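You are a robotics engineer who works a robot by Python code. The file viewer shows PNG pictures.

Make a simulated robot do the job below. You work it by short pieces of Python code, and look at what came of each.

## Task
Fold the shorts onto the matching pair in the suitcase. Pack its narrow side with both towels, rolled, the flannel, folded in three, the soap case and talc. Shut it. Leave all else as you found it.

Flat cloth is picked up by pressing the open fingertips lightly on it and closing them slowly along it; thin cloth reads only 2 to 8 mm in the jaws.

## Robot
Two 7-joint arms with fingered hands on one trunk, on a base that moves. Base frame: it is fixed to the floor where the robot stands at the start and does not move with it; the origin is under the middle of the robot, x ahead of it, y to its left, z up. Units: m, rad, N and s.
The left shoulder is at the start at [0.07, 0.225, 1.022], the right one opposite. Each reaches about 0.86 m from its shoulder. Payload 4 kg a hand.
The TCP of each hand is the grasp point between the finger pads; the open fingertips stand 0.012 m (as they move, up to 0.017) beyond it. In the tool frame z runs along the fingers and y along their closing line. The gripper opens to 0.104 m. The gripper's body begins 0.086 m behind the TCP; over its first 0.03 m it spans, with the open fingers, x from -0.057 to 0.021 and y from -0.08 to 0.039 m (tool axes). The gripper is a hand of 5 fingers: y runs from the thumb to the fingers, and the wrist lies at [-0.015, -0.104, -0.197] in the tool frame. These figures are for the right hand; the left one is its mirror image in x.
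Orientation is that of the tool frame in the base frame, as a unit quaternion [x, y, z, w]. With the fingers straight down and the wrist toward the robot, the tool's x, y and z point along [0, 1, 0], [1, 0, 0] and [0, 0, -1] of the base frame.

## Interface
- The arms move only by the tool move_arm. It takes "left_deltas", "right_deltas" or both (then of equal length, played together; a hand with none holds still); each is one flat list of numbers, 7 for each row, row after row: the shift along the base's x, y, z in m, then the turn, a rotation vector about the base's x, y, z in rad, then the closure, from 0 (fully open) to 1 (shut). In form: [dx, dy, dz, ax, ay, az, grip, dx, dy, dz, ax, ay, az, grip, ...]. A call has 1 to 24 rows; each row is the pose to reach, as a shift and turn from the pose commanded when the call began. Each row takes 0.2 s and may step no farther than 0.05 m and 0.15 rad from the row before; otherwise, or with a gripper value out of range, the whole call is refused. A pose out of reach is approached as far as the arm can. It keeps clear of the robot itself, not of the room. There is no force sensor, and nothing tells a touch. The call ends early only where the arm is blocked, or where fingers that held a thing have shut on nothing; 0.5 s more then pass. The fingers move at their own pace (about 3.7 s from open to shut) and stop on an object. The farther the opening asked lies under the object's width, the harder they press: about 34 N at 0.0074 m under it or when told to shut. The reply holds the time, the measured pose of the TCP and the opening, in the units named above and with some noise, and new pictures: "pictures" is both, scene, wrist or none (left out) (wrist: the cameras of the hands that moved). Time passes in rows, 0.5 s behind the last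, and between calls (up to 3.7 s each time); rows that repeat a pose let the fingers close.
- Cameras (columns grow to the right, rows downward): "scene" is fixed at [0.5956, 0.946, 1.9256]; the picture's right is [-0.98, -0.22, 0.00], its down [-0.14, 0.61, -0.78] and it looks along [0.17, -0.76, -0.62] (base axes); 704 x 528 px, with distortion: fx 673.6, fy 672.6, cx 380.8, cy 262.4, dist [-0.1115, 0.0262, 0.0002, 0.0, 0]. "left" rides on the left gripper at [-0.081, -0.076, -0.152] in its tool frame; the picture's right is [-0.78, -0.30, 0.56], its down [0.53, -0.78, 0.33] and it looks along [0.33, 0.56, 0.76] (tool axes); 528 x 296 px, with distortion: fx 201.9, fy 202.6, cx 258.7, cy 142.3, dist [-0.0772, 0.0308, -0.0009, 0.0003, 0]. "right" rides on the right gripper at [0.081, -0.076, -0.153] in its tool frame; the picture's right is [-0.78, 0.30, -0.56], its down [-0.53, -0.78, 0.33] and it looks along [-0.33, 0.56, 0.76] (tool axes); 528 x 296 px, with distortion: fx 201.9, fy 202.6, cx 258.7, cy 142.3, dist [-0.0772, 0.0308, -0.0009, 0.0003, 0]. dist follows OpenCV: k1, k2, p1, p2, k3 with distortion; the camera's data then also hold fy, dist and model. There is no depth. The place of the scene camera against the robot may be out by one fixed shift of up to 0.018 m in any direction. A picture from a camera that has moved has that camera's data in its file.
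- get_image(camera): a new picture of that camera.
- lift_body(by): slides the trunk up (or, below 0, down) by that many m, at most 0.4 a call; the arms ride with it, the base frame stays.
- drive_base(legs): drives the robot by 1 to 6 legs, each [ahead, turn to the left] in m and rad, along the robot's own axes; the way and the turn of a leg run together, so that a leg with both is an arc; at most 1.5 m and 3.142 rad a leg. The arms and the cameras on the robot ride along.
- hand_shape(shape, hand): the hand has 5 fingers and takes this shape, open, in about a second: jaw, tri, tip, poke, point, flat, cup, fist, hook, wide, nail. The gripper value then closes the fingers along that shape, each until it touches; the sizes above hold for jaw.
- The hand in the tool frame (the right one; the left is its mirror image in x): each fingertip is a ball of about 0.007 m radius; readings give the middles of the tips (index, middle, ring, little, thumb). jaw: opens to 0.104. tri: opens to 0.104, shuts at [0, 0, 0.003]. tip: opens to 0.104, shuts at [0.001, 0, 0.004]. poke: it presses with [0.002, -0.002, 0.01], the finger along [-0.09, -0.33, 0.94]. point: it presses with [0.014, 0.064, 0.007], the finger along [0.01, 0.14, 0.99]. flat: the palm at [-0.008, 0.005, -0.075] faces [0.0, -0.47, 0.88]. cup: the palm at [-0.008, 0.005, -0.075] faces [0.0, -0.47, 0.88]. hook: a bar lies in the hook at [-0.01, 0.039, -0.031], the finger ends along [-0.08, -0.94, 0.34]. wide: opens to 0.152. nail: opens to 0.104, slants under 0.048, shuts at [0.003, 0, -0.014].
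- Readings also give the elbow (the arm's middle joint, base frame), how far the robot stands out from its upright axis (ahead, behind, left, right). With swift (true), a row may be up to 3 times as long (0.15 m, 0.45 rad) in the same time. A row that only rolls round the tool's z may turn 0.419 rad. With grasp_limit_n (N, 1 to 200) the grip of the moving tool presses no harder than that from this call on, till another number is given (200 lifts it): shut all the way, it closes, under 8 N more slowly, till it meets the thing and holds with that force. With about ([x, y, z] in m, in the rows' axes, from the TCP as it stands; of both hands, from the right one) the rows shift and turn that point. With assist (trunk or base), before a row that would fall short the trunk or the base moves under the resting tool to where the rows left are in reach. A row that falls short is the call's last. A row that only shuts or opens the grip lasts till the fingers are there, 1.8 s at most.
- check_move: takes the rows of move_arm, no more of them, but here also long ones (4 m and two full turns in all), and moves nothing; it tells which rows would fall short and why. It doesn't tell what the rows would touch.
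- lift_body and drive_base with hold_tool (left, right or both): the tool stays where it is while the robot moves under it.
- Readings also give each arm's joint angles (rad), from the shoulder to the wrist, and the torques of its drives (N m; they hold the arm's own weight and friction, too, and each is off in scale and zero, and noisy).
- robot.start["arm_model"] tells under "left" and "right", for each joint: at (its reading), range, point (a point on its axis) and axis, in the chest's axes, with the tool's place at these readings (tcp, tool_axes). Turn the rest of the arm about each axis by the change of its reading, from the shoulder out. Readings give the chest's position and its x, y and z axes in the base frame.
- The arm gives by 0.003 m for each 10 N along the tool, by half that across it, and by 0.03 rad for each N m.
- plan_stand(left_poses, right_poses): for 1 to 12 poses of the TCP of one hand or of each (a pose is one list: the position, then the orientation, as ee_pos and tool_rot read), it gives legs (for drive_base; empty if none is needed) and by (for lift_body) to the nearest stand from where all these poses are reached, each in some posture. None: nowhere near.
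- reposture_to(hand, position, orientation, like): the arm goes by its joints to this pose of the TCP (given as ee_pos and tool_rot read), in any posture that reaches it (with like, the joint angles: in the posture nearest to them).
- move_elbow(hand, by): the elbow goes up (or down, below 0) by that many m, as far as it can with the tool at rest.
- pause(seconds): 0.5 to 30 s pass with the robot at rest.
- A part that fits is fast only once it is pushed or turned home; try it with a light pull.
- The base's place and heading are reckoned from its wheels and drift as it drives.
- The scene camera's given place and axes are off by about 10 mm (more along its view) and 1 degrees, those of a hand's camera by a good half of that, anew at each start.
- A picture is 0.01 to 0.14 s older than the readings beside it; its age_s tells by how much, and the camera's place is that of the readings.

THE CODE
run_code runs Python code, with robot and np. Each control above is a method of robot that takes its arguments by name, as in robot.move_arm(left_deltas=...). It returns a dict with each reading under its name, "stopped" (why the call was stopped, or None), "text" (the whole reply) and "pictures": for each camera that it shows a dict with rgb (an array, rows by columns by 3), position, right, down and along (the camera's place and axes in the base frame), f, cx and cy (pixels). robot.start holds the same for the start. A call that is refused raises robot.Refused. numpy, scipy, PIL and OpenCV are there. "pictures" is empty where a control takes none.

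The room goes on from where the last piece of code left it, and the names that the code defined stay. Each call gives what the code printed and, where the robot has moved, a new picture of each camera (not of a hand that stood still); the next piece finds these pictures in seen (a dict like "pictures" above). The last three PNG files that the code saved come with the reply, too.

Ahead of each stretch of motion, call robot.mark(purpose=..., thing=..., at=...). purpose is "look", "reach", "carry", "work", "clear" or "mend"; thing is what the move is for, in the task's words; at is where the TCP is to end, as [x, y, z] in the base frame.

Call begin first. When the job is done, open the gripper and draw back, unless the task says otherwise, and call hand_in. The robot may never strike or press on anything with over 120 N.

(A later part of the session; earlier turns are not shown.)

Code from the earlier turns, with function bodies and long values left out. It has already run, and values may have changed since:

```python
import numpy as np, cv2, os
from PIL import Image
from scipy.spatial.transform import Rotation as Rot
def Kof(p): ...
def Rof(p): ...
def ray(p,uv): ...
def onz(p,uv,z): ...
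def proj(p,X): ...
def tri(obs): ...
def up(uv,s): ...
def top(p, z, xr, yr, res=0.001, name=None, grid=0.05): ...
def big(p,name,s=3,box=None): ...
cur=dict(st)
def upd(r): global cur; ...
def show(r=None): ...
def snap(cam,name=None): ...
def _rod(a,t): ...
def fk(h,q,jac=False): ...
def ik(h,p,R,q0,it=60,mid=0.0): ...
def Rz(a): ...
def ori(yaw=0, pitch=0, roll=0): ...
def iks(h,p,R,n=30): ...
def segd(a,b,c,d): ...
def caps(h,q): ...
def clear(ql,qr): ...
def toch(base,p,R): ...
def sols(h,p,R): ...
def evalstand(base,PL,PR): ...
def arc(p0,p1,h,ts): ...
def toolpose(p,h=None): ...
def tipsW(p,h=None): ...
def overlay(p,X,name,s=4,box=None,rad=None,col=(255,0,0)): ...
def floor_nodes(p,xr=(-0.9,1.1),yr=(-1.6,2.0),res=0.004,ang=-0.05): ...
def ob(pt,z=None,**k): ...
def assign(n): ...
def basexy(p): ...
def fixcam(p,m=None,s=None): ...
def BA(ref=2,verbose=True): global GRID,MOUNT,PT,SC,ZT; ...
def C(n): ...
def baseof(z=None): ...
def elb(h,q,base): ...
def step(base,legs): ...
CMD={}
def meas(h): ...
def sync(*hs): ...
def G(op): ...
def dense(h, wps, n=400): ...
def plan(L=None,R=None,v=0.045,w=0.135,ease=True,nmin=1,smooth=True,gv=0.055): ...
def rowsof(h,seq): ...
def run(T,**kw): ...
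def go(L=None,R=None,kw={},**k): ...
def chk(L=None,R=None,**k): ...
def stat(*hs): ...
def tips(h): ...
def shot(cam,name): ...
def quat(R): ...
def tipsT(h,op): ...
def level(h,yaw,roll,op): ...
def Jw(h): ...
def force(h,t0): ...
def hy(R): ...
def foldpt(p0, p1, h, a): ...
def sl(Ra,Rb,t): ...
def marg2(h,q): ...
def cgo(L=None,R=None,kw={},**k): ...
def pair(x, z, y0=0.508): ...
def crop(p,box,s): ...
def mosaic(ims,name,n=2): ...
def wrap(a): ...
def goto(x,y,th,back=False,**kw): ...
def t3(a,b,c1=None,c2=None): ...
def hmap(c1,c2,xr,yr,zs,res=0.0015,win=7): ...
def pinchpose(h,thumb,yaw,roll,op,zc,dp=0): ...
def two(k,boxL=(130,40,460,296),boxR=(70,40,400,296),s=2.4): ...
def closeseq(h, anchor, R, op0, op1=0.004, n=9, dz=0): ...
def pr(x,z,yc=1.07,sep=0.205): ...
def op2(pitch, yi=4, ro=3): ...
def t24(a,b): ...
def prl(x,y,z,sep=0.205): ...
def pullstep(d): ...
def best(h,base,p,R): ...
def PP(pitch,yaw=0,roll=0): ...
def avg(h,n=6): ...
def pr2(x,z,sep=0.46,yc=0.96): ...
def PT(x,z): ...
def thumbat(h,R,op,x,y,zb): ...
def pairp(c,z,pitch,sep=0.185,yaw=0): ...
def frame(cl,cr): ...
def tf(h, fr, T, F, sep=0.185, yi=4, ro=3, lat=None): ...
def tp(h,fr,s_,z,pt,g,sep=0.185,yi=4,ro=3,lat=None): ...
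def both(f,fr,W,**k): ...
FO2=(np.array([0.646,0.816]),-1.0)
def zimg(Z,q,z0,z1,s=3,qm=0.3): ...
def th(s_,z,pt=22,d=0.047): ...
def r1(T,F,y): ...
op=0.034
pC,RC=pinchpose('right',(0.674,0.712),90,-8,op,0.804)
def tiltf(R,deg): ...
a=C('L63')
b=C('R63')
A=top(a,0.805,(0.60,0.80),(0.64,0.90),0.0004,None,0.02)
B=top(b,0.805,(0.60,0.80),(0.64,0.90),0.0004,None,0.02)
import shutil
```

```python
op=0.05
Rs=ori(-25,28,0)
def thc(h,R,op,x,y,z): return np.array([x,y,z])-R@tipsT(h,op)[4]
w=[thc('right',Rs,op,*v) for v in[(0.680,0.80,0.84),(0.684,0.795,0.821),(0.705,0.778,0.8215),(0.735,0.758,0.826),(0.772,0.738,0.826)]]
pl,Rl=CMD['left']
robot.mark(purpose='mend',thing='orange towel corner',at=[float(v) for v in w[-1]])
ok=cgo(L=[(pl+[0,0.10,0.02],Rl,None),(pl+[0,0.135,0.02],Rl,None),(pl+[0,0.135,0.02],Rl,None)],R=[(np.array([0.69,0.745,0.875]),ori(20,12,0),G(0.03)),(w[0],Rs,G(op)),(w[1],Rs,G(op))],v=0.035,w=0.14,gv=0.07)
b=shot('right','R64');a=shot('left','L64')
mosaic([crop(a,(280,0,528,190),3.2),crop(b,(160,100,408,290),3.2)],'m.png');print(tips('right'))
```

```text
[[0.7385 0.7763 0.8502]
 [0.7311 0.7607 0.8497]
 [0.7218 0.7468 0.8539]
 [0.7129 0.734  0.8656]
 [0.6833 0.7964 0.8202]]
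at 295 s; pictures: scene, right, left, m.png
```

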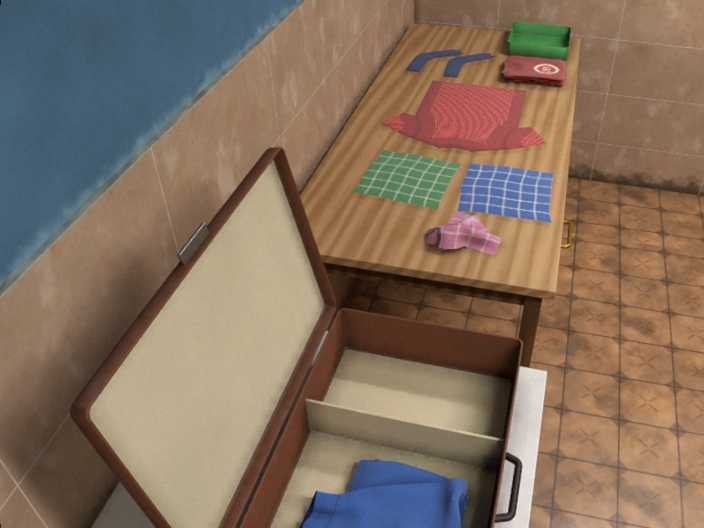

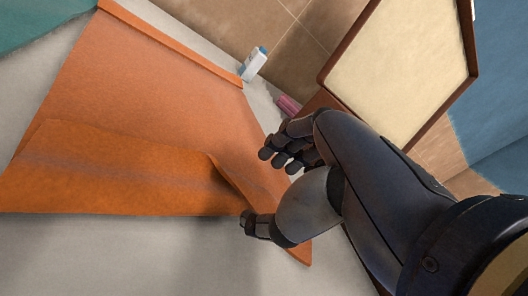

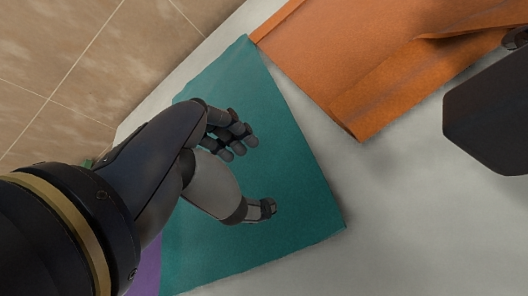

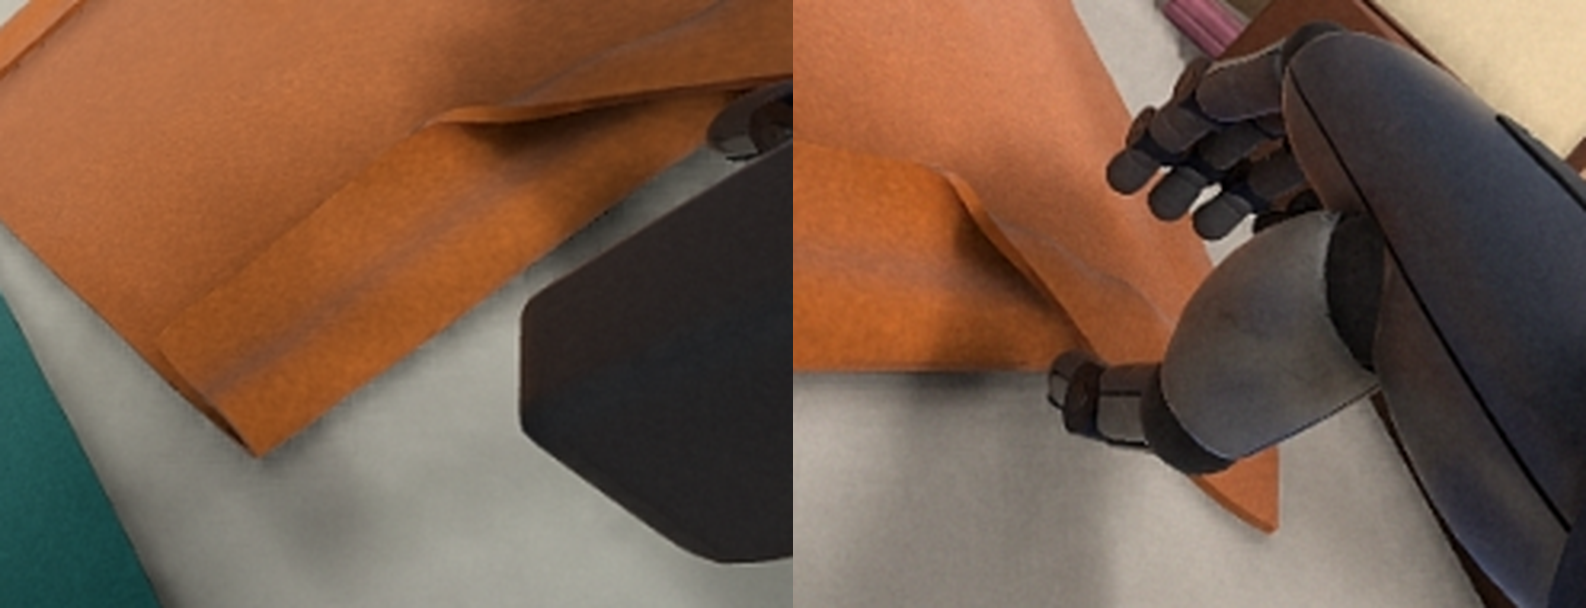

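```python
Rs=ori(-28,26,0)
w=[thc('right',Rs,op,*v) for v in[(0.705,0.812,0.831),(0.726,0.817,0.819),(0.731,0.790,0.8195),(0.748,0.757,0.825),(0.775,0.722,0.832)]]
ok=cgo(R=[(p,Rs,G(op)) for p in w],v=0.012)
b=shot('right','R65');a=shot('left','L65')
mosaic([crop(a,(280,0,528,190),3.2),crop(b,(120,100,368,290),3.2)],'m.png');print(tips('right'))
```

```text
[[0.8293 0.6995 0.8592]
 [0.821  0.6843 0.8587]
 [0.8112 0.6708 0.863 ]
 [0.8021 0.6583 0.8748]
 [0.7741 0.7228 0.8315]]
at 299 s; pictures: scene, right, m.png
```

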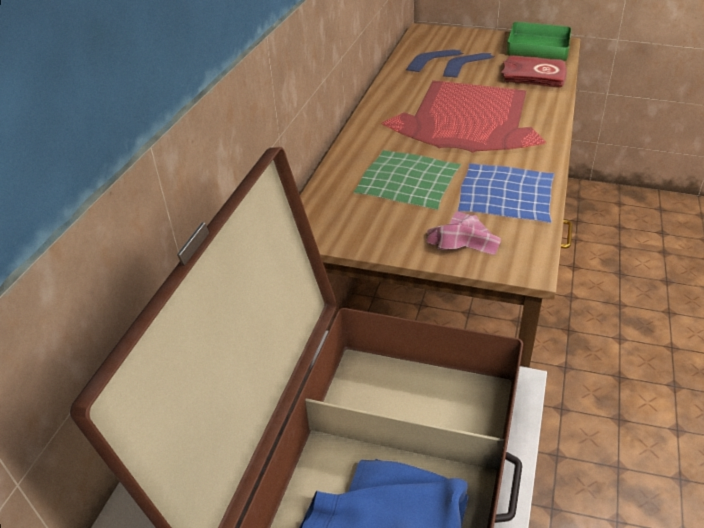

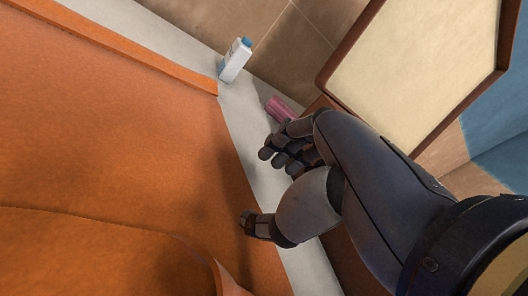

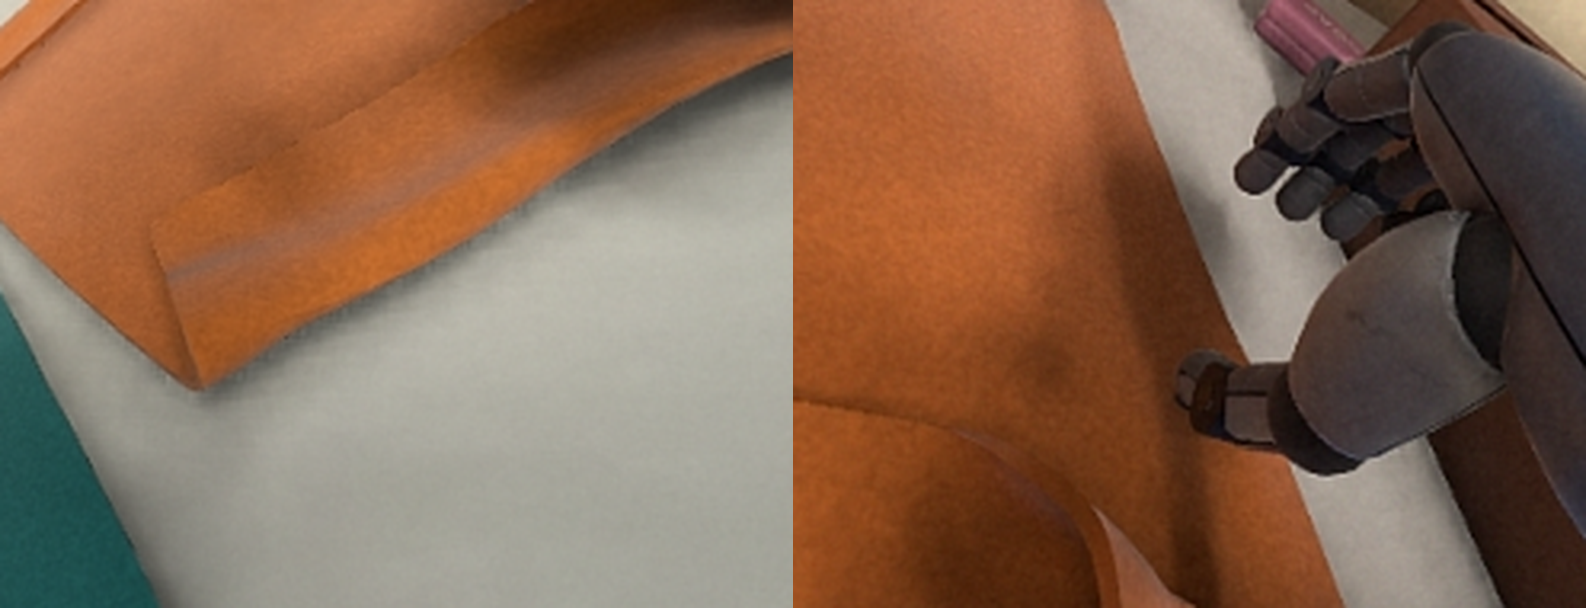

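```python
K=both(tf,FO2,[((0.03,0.875),(0.095,0.875))],sep=0.2)
robot.mark(purpose='reach',thing='orange towel',at=[float(v) for v in K['R'][-1][0]])
cgo(L=[(None,None,None)]+K['L'],R=[(CMD['right'][0]+[-0.02,0,0.04],ori(-15,15,0),None)]+K['R'],v=0.035)
a=shot('left','L66');b=shot('right','R66');big(a,'a.png',2);big(b,'b.png',2)
A=top(a,0.81,(0.62,0.86),(0.64,1.0),0.0005,None,0.02);B=top(b,0.81,(0.62,0.86),(0.64,1.0),0.0005,None,0.02)
Image.fromarray(np.vstack([A,B])).save('m.png')
```

```text
at 301 s; pictures: scene, right, left, a.png, b.png, m.png
```

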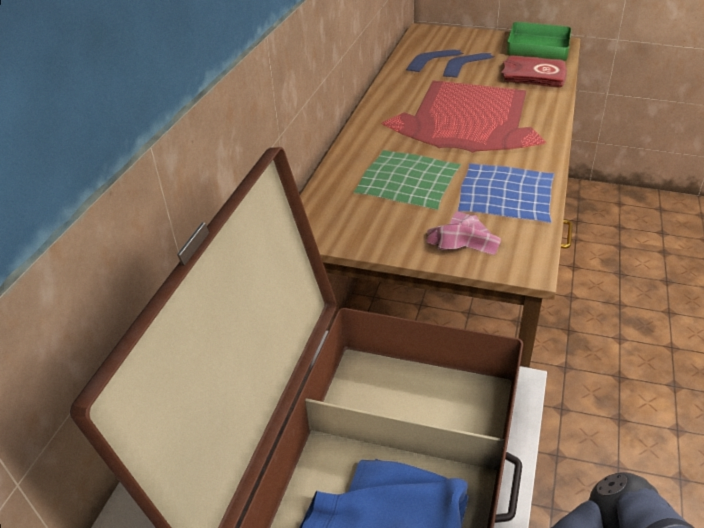

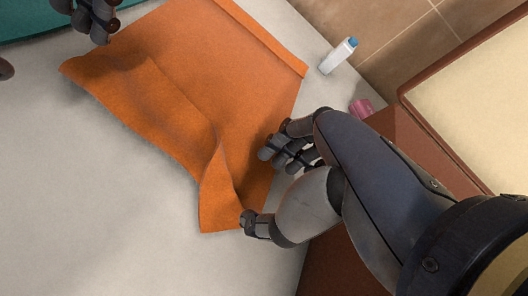

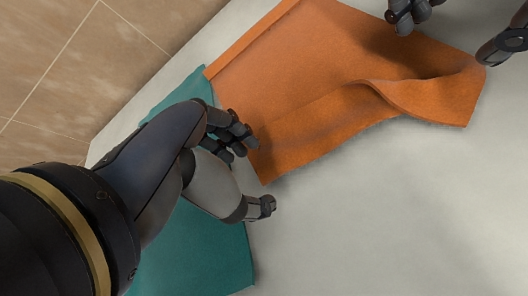

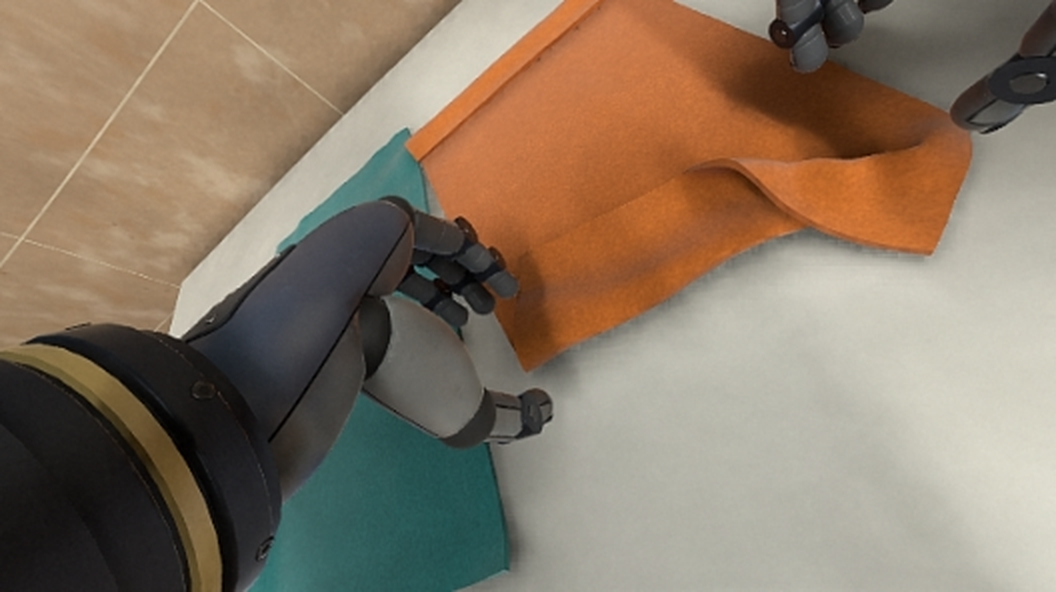

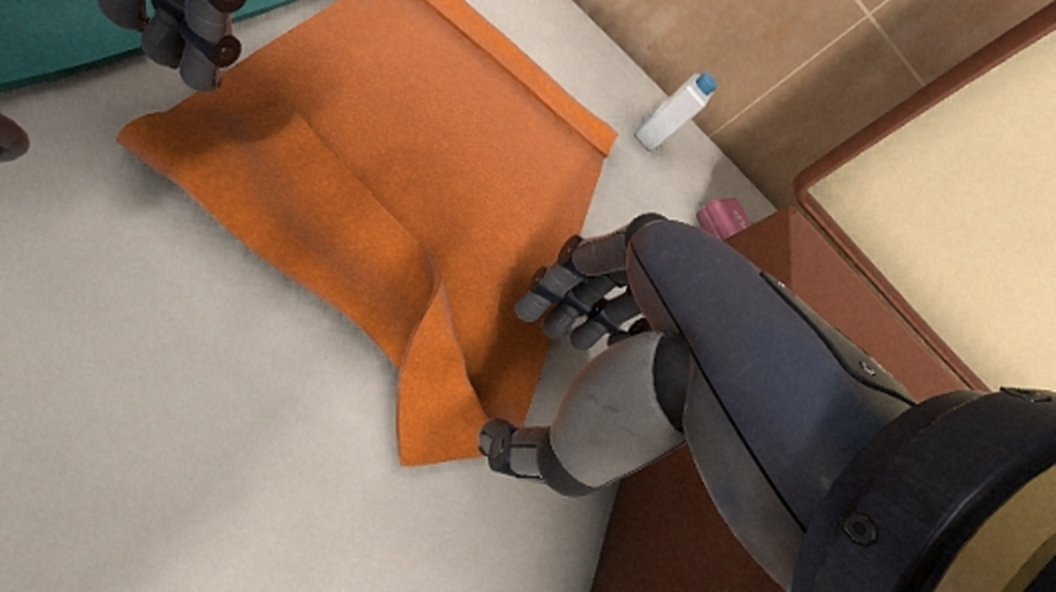

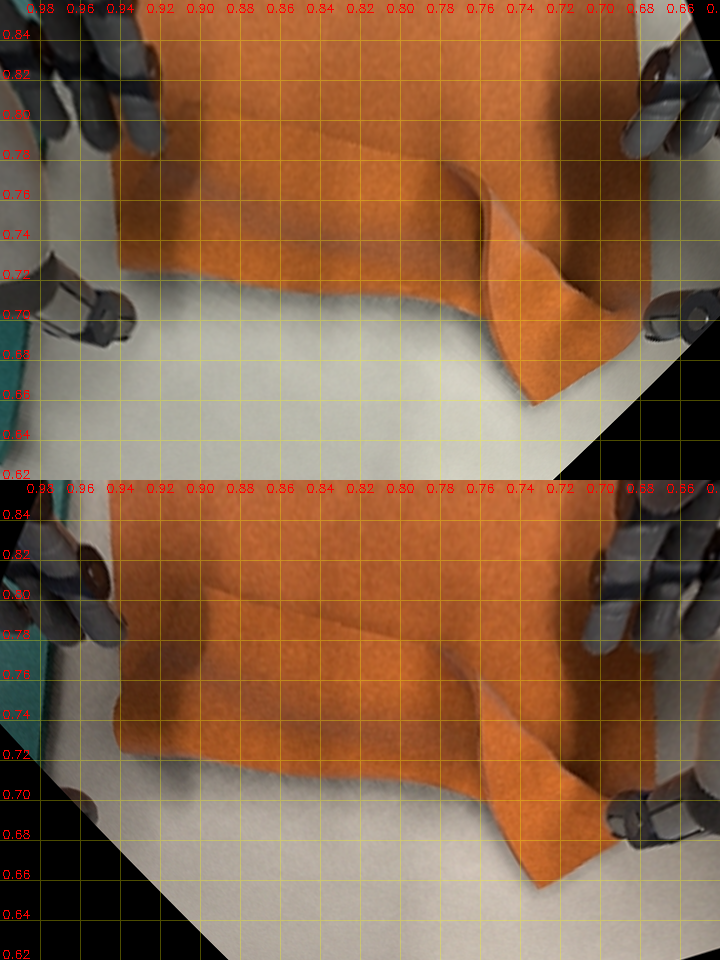

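```python
op=0.042
pD,RD_=pinchpose('right',(0.680,0.716),-15,0,op,0.804)
print(pD,tipsT('right',op)@RD_.T+pD)
pl,Rl=CMD['left']
robot.mark(purpose='mend',thing='orange towel corner',at=[0.755,0.70,0.83])
ok=cgo(L=[(pl+[0,0.03,0],None,None)]*2,R=[(pD+[0,0,0.03],RD_,G(op)),(pD+[0,0,-0.002],RD_,G(op))],v=0.015,gv=0.07)
go(R=[(None,None,1.0)],gv=0.045,kw=dict(grasp_limit_n=14))
print(cur['right_opening'])
b=shot('right','R67');a=shot('left','L67')
mosaic([crop(a,(300,0,528,170),3.5),crop(b,(150,110,378,280),3.5)],'m.png')
```

```text
[0.7072 0.7087 0.8143] [[0.736  0.7072 0.811 ]
 [0.7316 0.6908 0.811 ]
 [0.7274 0.6753 0.815 ]
 [0.7262 0.6601 0.827 ]
 [0.68   0.716  0.811 ]]
0.0128
at 306 s; pictures: scene, right, left, m.png
```

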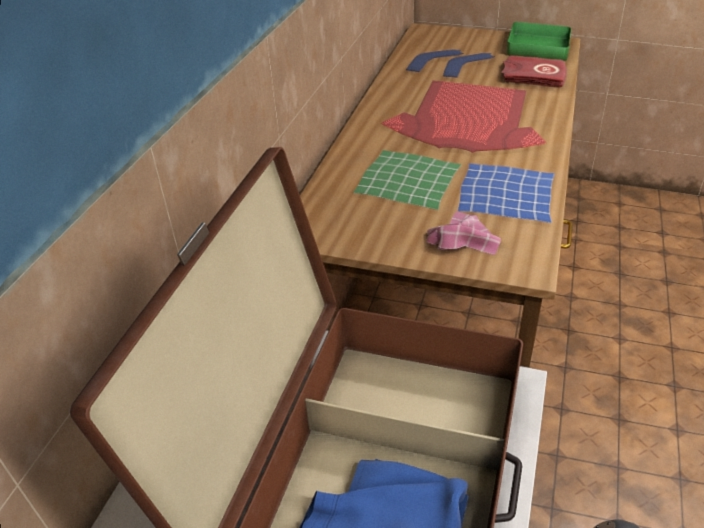

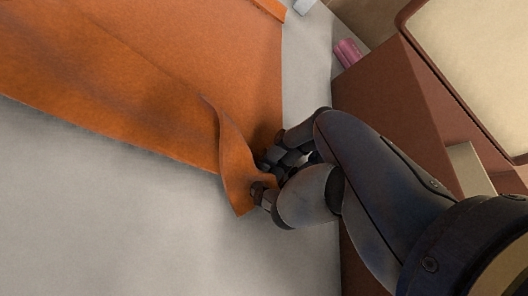

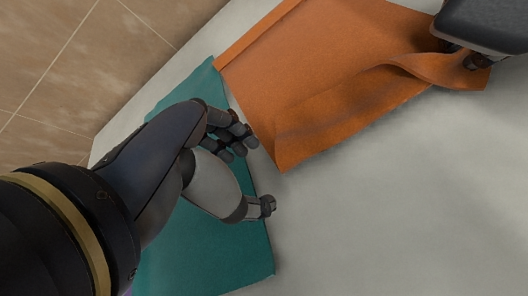

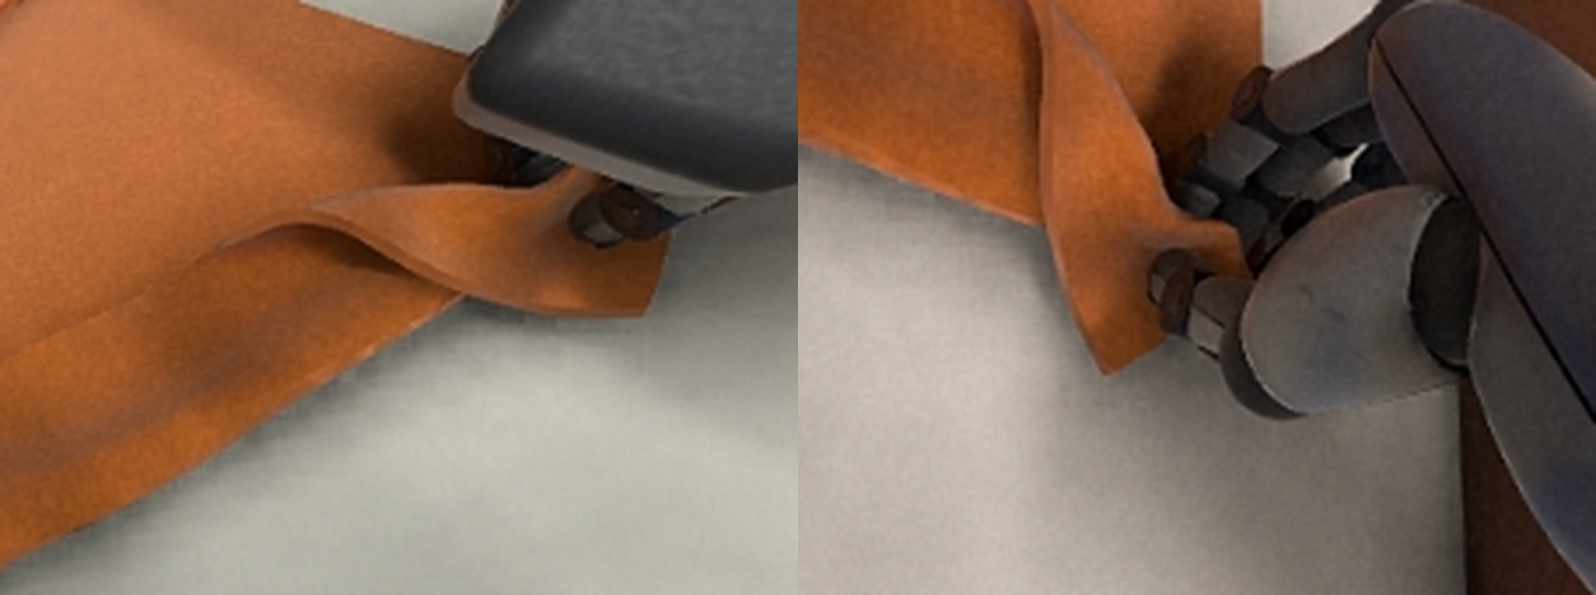

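```python
ok=cgo(R=[(np.array([0.718,0.703,0.848]),ori(-12,-15,0),1.0),(np.array([0.742,0.697,0.85]),ori(-10,-32,0),1.0),(np.array([0.756,0.693,0.831]),ori(-8,-44,0),1.0)],v=0.016)
print(cur['right_opening'])
b=shot('right','R68');a=shot('left','L68')
mosaic([crop(a,(280,0,508,170),3.5),crop(b,(150,110,378,280),3.5)],'m.png')
```

```text
0.0054
at 309 s; pictures: scene, right, m.png
```

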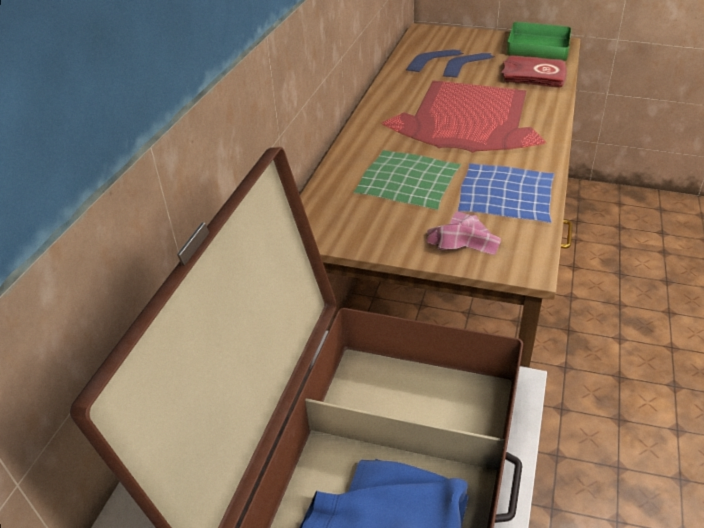

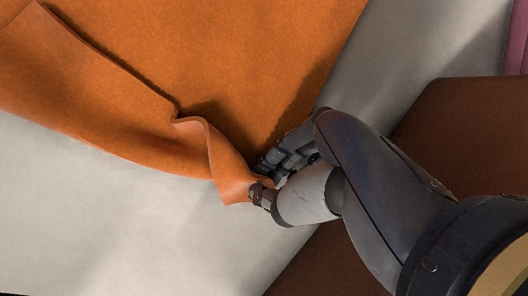

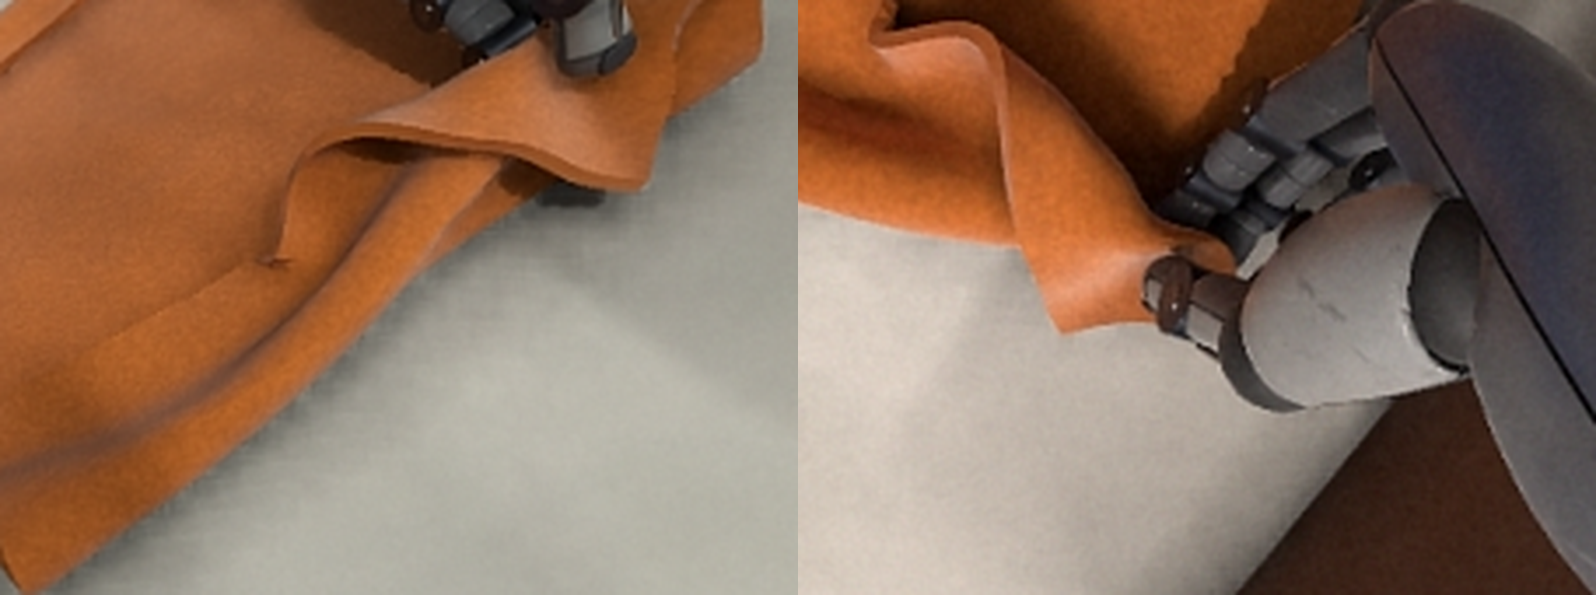

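```python
p0=CMD['right'][0].copy()
ok=cgo(R=[(p0+[0.006,0,0.008],ori(-8,-30,0),G(0.025)),(p0+[0.01,0,0.03],ori(-5,-20,0),G(0.04)),(np.array([0.735,0.705,0.885]),ori(0,0,0),G(0.05))],v=0.02,gv=0.07)
a=shot('left','L69');b=shot('right','R69');big(a,'a.png',2);big(b,'b.png',2)
A=top(a,0.81,(0.62,0.86),(0.64,1.0),0.0005,None,0.02);B=top(b,0.81,(0.62,0.86),(0.64,1.0),0.0005,None,0.02)
Image.fromarray(np.vstack([A,B])).save('m.png')
```

```text
at 311 s; pictures: scene, right, a.png, b.png, m.png
```

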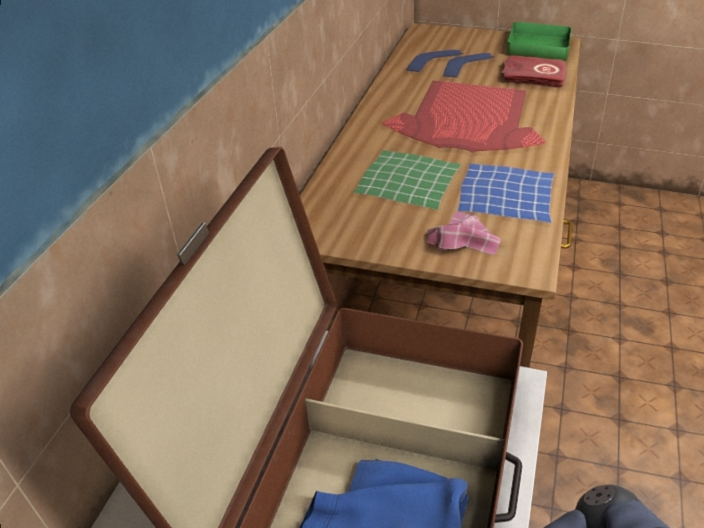

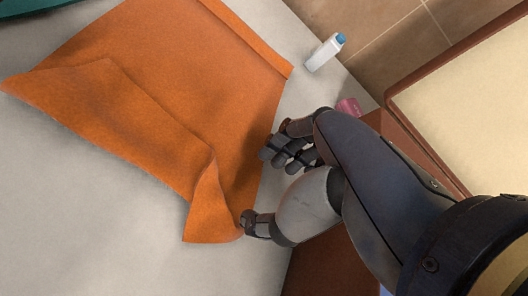

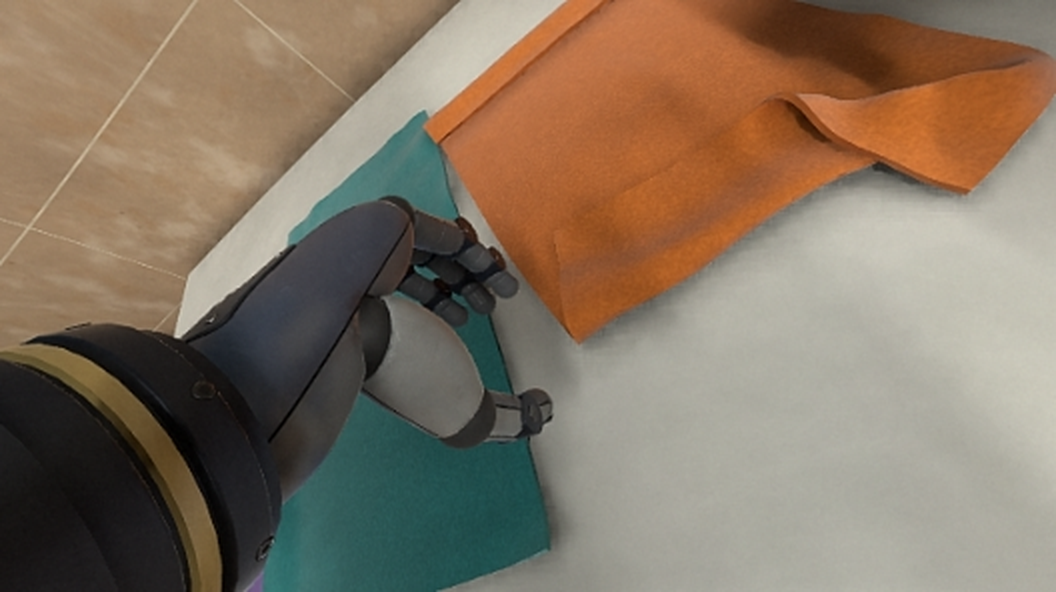

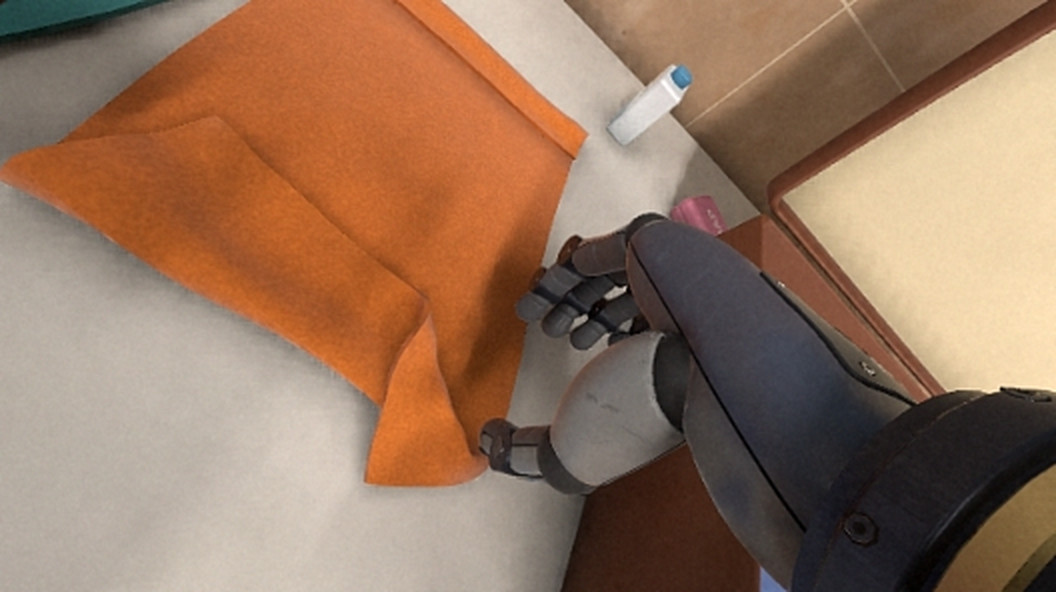

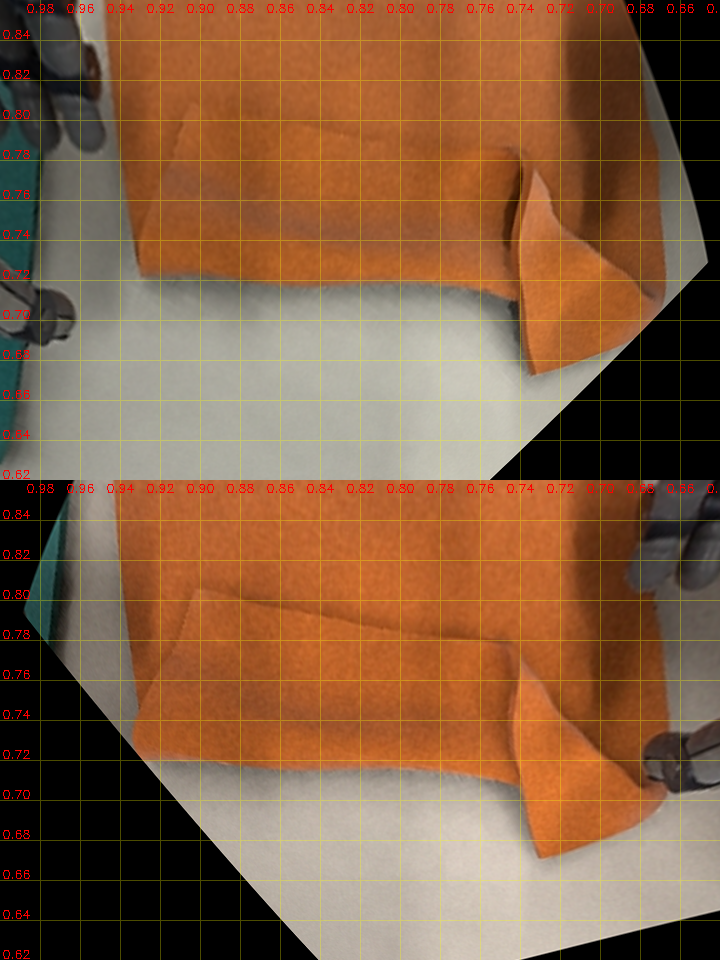

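```python
import os,time
print(os.cpu_count())
class S2:
    def __init__(s,X,Lg=0.012,mt=0.45,mc=0.7,mf=1.0,th=0.004,l=0.023,kf=600.):
        s.X=np.array(X,float);s.B,s.N=s.X.shape[:2];s.V=np.zeros_like(s.X);b=lambda v:np.broadcast_to(np.asarray(v,float),(s.B,)).copy()
        s.Lg,s.mt,s.mc,s.mf=b(Lg),b(mt),b(mc),b(mf);s.th=th;s.l=l;s.m=0.11*l;s.kb=1.08*s.Lg**3/l;s.kf=kf
        s.xt=np.zeros((s.B,s.N));s.xc=np.zeros((s.B,s.N,s.N-1));s.xb=None;s.xp=np.zeros((s.B,s.N));s.dt=4e-4;s.cnt=0
        i=np.arange(s.N)[:,None];j=np.arange(s.N-1)[None];s.ok=(i!=j)&(i!=j+1);s.Ff=np.zeros((s.B,2))
    def pairs(s):
        X=s.X;A=X[:,None,:-1];E=(X[:,1:]-X[:,:-1])[:,None];D=X[:,:,None]-A;t=np.clip((D*E).sum(-1)/(E*E).sum(-1),0,1)
        d=np.linalg.norm(D-t[...,None]*E,axis=-1);m=(d<s.th+0.004)&s.ok;s.P=np.nonzero(m);s.xc*=m
    def step(s,balls=None,bv=None,br=0.007,palm=None):
        X,V,dt=s.X,s.V,s.dt;F=np.zeros_like(X);F[...,1]-=s.m*9.81;F-=V*s.m*6
        E=X[:,1:]-X[:,:-1];L=np.linalg.norm(E,axis=-1);T=E/L[...,None];dv=((V[:,1:]-V[:,:-1])*T).sum(-1)
        f=(1500*(L-s.l)+0.8*dv)[...,None]*T;F[:,:-1]+=f;F[:,1:]-=f
        Nn=np.stack([-T[...,1],T[...,0]],-1)/L[...,None];a=np.arctan2(T[:,:-1,0]*T[:,1:,1]-T[:,:-1,1]*T[:,1:,0],(T[:,:-1]*T[:,1:]).sum(-1))
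        w=((V[:,1:]-V[:,:-1])*Nn).sum(-1);M=s.kb[:,None]*(a+0.02*(w[:,1:]-w[:,:-1]));s.a=a
        q=np.zeros_like(L);q[:,1:]-=M;q[:,:-1]+=M;f=q[...,None]*Nn;F[:,1:]+=f;F[:,:-1]-=f
        kc=1000.;pen=np.maximum(s.th/2-X[...,1],0);n=np.maximum(kc*pen-0.6*V[...,1],0)*(pen>0)
        s.xt+=V[...,0]*dt;lim=s.mt[:,None]*n/kc;s.xt=np.clip(s.xt,-lim,lim);F[...,1]+=n;F[...,0]-=kc*s.xt
        if s.cnt%12==0:s.pairs()
        s.cnt+=1;b,i,j=s.P
        if len(b):
            e=E[b,j];D=X[b,i]-X[b,j];t=np.clip((D*e).sum(-1)/L[b,j]**2,0,1)[:,None];r=D-t*e;d=np.linalg.norm(r,axis=-1)+1e-9;nn=r/d[:,None];tt=np.stack([-nn[:,1],nn[:,0]],-1)
            rv=V[b,i]-(1-t)*V[b,j]-t*V[b,j+1];pen=np.maximum(s.th-d,0);n=np.maximum(700*pen-0.25*(rv*nn).sum(-1),0)*(pen>0)
            lim=s.mc[b]*n/500;x=np.clip(s.xc[b,i,j]+(rv*tt).sum(-1)*dt,-lim,lim);s.xc[b,i,j]=x;f=n[:,None]*nn-500*x[:,None]*tt
            Ff=F.reshape(-1,2);idx=np.r_[b*s.N+i,b*s.N+j,b*s.N+j+1];ff=np.r_[f,-(1-t)*f,-t*f]
            for c in(0,1):Ff[:,c]+=np.bincount(idx,ff[:,c],s.B*s.N)
        if balls is not None:
            D=balls[:,:,None]-X[:,None,:-1];t=np.clip((D*E[:,None]).sum(-1)/(L**2)[:,None],0,1)[...,None];r=t*E[:,None]-D;d=np.linalg.norm(r,axis=-1)+1e-9;nn=r/d[...,None];tt=np.stack([-nn[...,1],nn[...,0]],-1)
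            rv=(1-t)*V[:,None,:-1]+t*V[:,None,1:]-bv[:,:,None];pen=np.maximum(br+s.th/2-d,0);n=np.maximum(np.minimum(s.kf*pen,1.2)-0.2*(rv*nn).sum(-1),0)*(pen>0)
            if s.xb is None or s.xb.shape!=n.shape:s.xb=np.zeros_like(n)
            lim=s.mf[:,None,None]*n/500;s.xb=np.clip(s.xb+(rv*tt).sum(-1)*dt,-lim,lim);f=n[...,None]*nn-500*s.xb[...,None]*tt
            F[:,:-1]+=((1-t)*f).sum(1);F[:,1:]+=(t*f).sum(1);s.Ff=f.sum((1,2))
        if palm is not None:
            x0,x1,z,vx,sl=palm;zz=z[:,None]+sl[:,None]*(X[...,0]-x0[:,None]);pen=np.maximum(X[...,1]+s.th/2-zz,0)*((X[...,0]>x0[:,None])&(X[...,0]<x1[:,None]));n=np.maximum(np.minimum(s.kf*pen,1.2)+0.2*V[...,1],0)*(pen>0)
            lim=s.mf[:,None]*n/500;s.xp=np.clip(s.xp+(V[...,0]-vx[:,None])*dt,-lim,lim);F[...,1]-=n;F[...,0]-=500*s.xp-n*sl[:,None];s.Ff=np.c_[-(500*s.xp).sum(1),-n.sum(1)]
        V+=F/s.m*dt;X+=V*dt
    def settle(s,T):
        for _ in range(int(T/s.dt)):s.step()
    def turns(s): return -s.a.sum(1)/2/np.pi*-1
def hem2(n,N=21,l=0.023):
    ang=np.r_[[0.]*0,[np.pi+0.25]*0];P=[np.array([0.46,0.002])];d=[np.pi]*(N-1-n-1)+[np.pi-0.9]+[0.0]+[-0.35]*min(n-1,1)+[-0.1]*max(n-2,0)
    for a in d:P.append(P[-1]+l*np.array([np.cos(a),np.sin(a)]))
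    return np.array(P[::-1])
def draw2(frames,name='m.png',xr=(0.0,0.36),sc=900,h=0.085):
    W=int((xr[1]-xr[0])*sc);H=int(h*sc);im=np.full((H*len(frames),W*len(frames[0]),3),255,np.uint8)
    for r,row in enumerate(frames):
        for c,fr in enumerate(row):
            sub=np.full((H,W,3),255,np.uint8);f=lambda p:(int((p[0]-xr[0])*sc),int(H-4-p[1]*sc))
            cv2.line(sub,f((xr[0],0)),f((xr[1],0)),(150,150,150),1);cv2.polylines(sub,[np.array([f(p) for p in fr['X']])],False,(220,100,0),2,cv2.LINE_AA);cv2.circle(sub,f(fr['X'][0]),3,(0,0,0),-1)
            for p in fr.get('b',[]):cv2.circle(sub,f(p),int(0.007*sc),(0,0,200),1,cv2.LINE_AA)
            if 'p' in fr:cv2.line(sub,f(fr['p'][0]),f(fr['p'][1]),(0,0,200),2)
            cv2.putText(sub,fr.get('t',''),(2,11),0,0.36,(0,0,0),1);sub[:,-1]=200;im[r*H:(r+1)*H,c*W:(c+1)*W]=sub
    Image.fromarray(im).save(name)
t=time.time();LG=[0.008,0.010,0.012,0.014,0.017]
s=S2([hem2(n) for n in(1,2,3,4) for _ in LG],Lg=LG*4);s.settle(1.2);print(time.time()-t)
draw2([[dict(X=s.X[r*5+c],t=f'{LG[c]} {s.turns()[r*5+c]:.2f}') for c in range(5)] for r in range(4)],xr=(0,0.22),sc=1200,h=0.05)
```

```text
2
0.7668435573577881
at 311 s; pictures: m.png
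```

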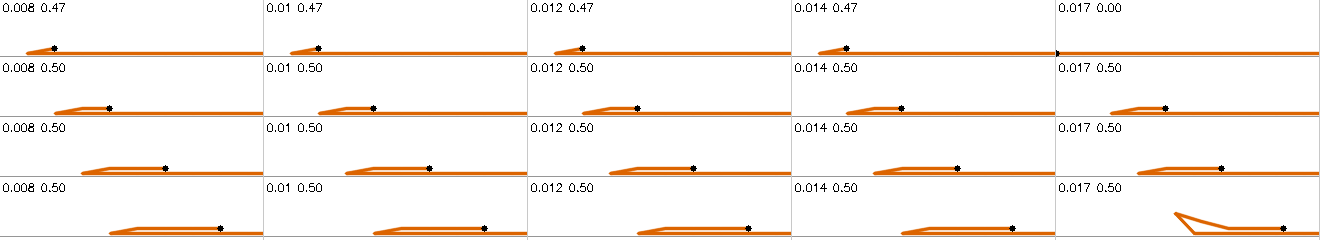

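```python
_old=S2.step
def mk(X,**k):
    s=S2(X,**k);return s
# half weight on the end nodes
def step2(s,*a,**k):
    s.V[:,0,1]+=0.5*9.81*s.dt;s.V[:,-1,1]+=0.5*9.81*s.dt;_old(s,*a,**k)
S2.step=step2
def hemt(n,N=21,l=0.023):
    P=[np.array([0.46,0.002])];d=[np.pi]*(N-1-n)+[np.pi-0.95]+[-0.3]*min(n-1,2)+[0.0]*max(n-3,0)
    for a in d:P.append(P[-1]+l*np.array([np.cos(a),np.sin(a)]))
    return np.array(P[::-1])
LG=[0.014,0.016,0.018,0.020,0.023]
s=S2([hemt(n) for n in(2,3,4,5) for _ in LG],Lg=LG*4);s.settle(1.5)
draw2([[dict(X=s.X[r*5+c].copy(),t=f'{LG[c]} {s.turns()[r*5+c]:.2f}') for c in range(5)] for r in range(4)],'a.png',xr=(0,0.22),sc=1200,h=0.05)
cases=[(0.018,mt,mc,h) for mt,mc in[(0.35,0.7),(0.6,0.7)] for h in(0.013,0.017,0.021)]+[(0.018,mt,0.7,-1) for mt in(0.35,0.6)]
c=np.array(cases);s=S2([hemt(4)]*len(c),Lg=c[:,0],mt=c[:,1],mc=c[:,2]);s.settle(1.0)
x0=s.X[:,:,0].min(1);fr=[[] for _ in c];T=4.0;n=int(T/s.dt);z=np.full(len(c),0.04)
for k in range(n):
    t=k*s.dt;d=max(t-0.5,0)*0.06
    zt=np.where(c[:,3]>0,c[:,3]+0.06*d,0);
    z=np.where(c[:,3]>0,np.maximum(zt,0.04-t*0.06),z+np.clip(-s.Ff[:,1]-0.25,-0.2,0.5)*0.3*s.dt)
    s.step(palm=(x0-0.12+d,x0+0.06+d,z,np.full(len(c),0.06*(t>0.5)),np.zeros(len(c))))
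    if k%(n//5)==n//5-1:
        for i in range(len(c)):fr[i].append(dict(X=s.X[i].copy(),p=[(x0[i]-0.12+d,z[i]),(x0[i]+0.06+d,z[i])],t=f'{cases[i]} {s.turns()[i]:.2f} N{-s.Ff[i,1]:.2f}'))
draw2(fr,'m.png',xr=(0.05,0.35),sc=950,h=0.065)
```

```text
at 311 s; pictures: a.png, m.png
```

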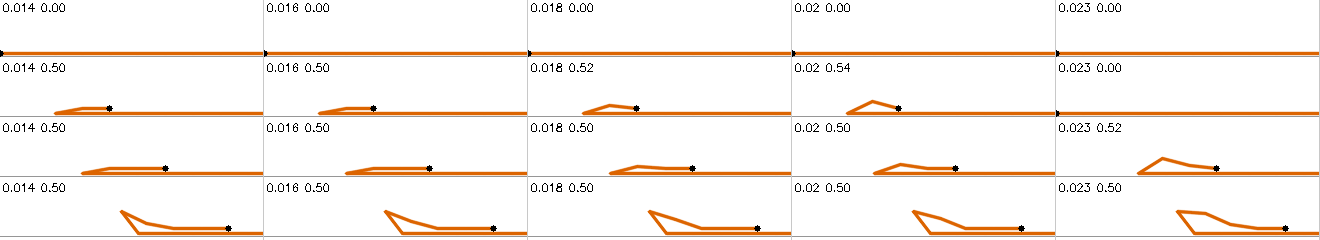

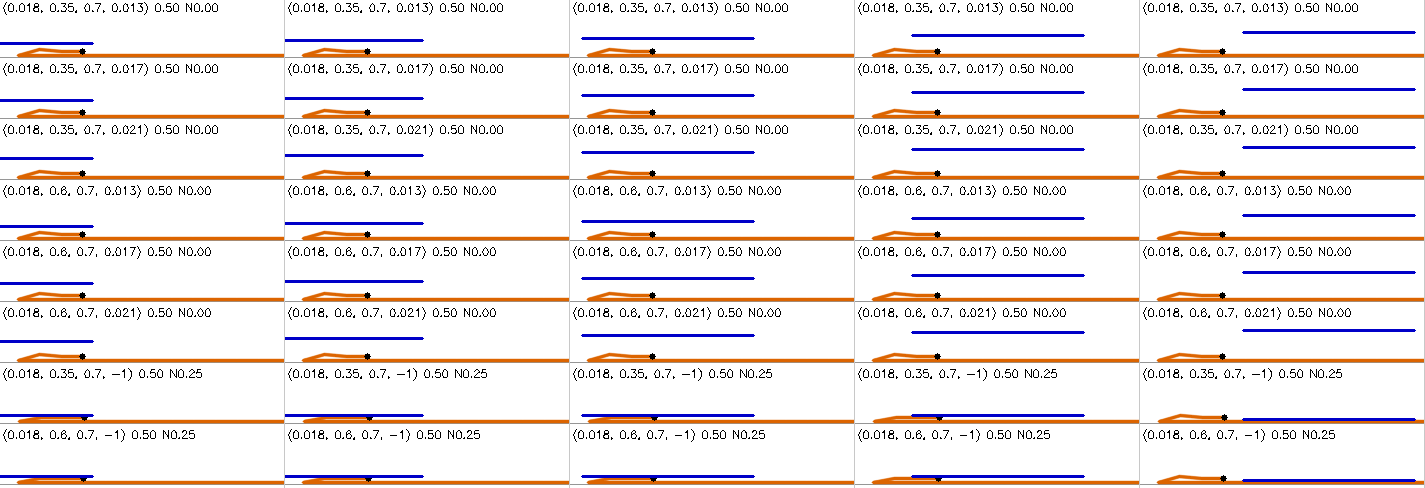

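```python
def mk2(Xs,l,**k):
    s=S2(Xs,l=l,**k);s.dt=4e-4*np.sqrt(l/0.023)*0.95;return s
def hemc(hl,l,Ltot=0.46):
    N=int(round(Ltot/l))+1;n=int(round((hl+0.012)/l));P=[np.array([Ltot,0.002])]
    if l>0.02: d=[np.pi]*(N-1-n)+[np.pi-0.95]+[-0.3]*min(n-1,2)+[0.0]*max(n-3,0)
    else: d=[np.pi]*(N-1-n)+[np.pi-0.9,0.5,-0.35,-0.35]+[-0.1]*(n-4)
    for a in d:P.append(P[-1]+l*np.array([np.cos(a),np.sin(a)]))
    return np.array(P[::-1])
def hballs(T,F):
    d=F-T;L=np.linalg.norm(d,axis=-1,keepdims=True);y=d/L;u=np.stack([-y[:,1],y[:,0]],-1);op=L-0.0144
    af=np.radians(43-300*op);at=np.radians(36-180*op);df=np.cos(af)*u+np.sin(af)*y;d2=np.cos(af-0.23)*u+np.sin(af-0.23)*y;dt_=np.cos(at)*u-np.sin(at)*y
    return np.stack([T,T+0.009*dt_,T+0.018*dt_,T+0.028*dt_,F,F+0.0085*df,F+0.017*df,F+0.017*df+0.012*d2],1)
def drive(s,keys,fr=None,show=None,v=0.05,lab=''):
    # keys: list of (B,4) arrays Tx,Tz,Fx,Fz
    for a,b in zip(keys[:-1],keys[1:]):
        n=max(int(np.abs(b-a).max()/v/s.dt),200);A=hballs(a[:,:2],a[:,2:]);prev=A
        for k in range(n):
            if k%10==0:
                p=a+(b-a)*min(k+10,n)/n;nx=hballs(p[:,:2],p[:,2:]);bv=(nx-prev)/(min(10,n-k)*s.dt)
            prev=prev+bv*s.dt;s.step(prev,bv)
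        if fr is not None:
            for r,i in enumerate(show):fr[r].append(dict(X=s.X[i].copy(),b=prev[i][[0,2,4,6]].copy(),t=f'{lab}{s.turns()[i]:.2f}'))
def snapf(s,fr,show,lab=''):
    for r,i in enumerate(show):fr[r].append(dict(X=s.X[i].copy(),t=f'{lab}{s.turns()[i]:.2f}'))
def keyz(x0,K): return [np.c_[x0+k[0],0*x0+k[1],x0+k[2],0*x0+k[3]] for k in K]
l=0.0153;LG=[0.009,0.011,0.013,0.015,0.017]
s=mk2([hemc(h,l) for h in(0.045,0.06,0.075) for _ in LG],l,Lg=LG*3);s.settle(1.5)
draw2([[dict(X=s.X[r*5+c].copy(),t=f'{LG[c]} {s.turns()[r*5+c]:.2f}') for c in range(5)] for r in range(3)],'a.png',xr=(0,0.22),sc=1200,h=0.05)
FR=[]
for l,Lg in[(0.023,0.019),(0.0153,0.013)]:
    pins=np.array([0.04,0.055,0.07]);s=mk2([hemc(0.075,l)]*3,l,Lg=Lg,mt=0.45);s.settle(1.0);x0=s.X[:,:,0].min(1)-0.002
    fr=[[] for _ in pins];sh=range(3);snapf(s,fr,sh)
    K=[(-0.015,0.035,pins,0.04),(-0.013,0.007,pins,0.0145),(pins*0.4-0.005,0.016,pins,0.0145),(pins-0.025,0.028,pins,0.0145),(pins-0.008,0.042,pins+0.012,0.022),(pins+0.018,0.036,pins+0.06,0.022),(pins+0.025,0.028,pins+0.07,0.03),(pins+0.025,0.06,pins+0.07,0.07)]
    drive(s,keyz(x0,K),fr,sh);s.settle(0.8);snapf(s,fr,sh);FR+=fr
draw2(FR,'m.png',xr=(0.06,0.24),sc=950,h=0.075)
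```

```text
at 311 s; pictures: a.png, m.png
```

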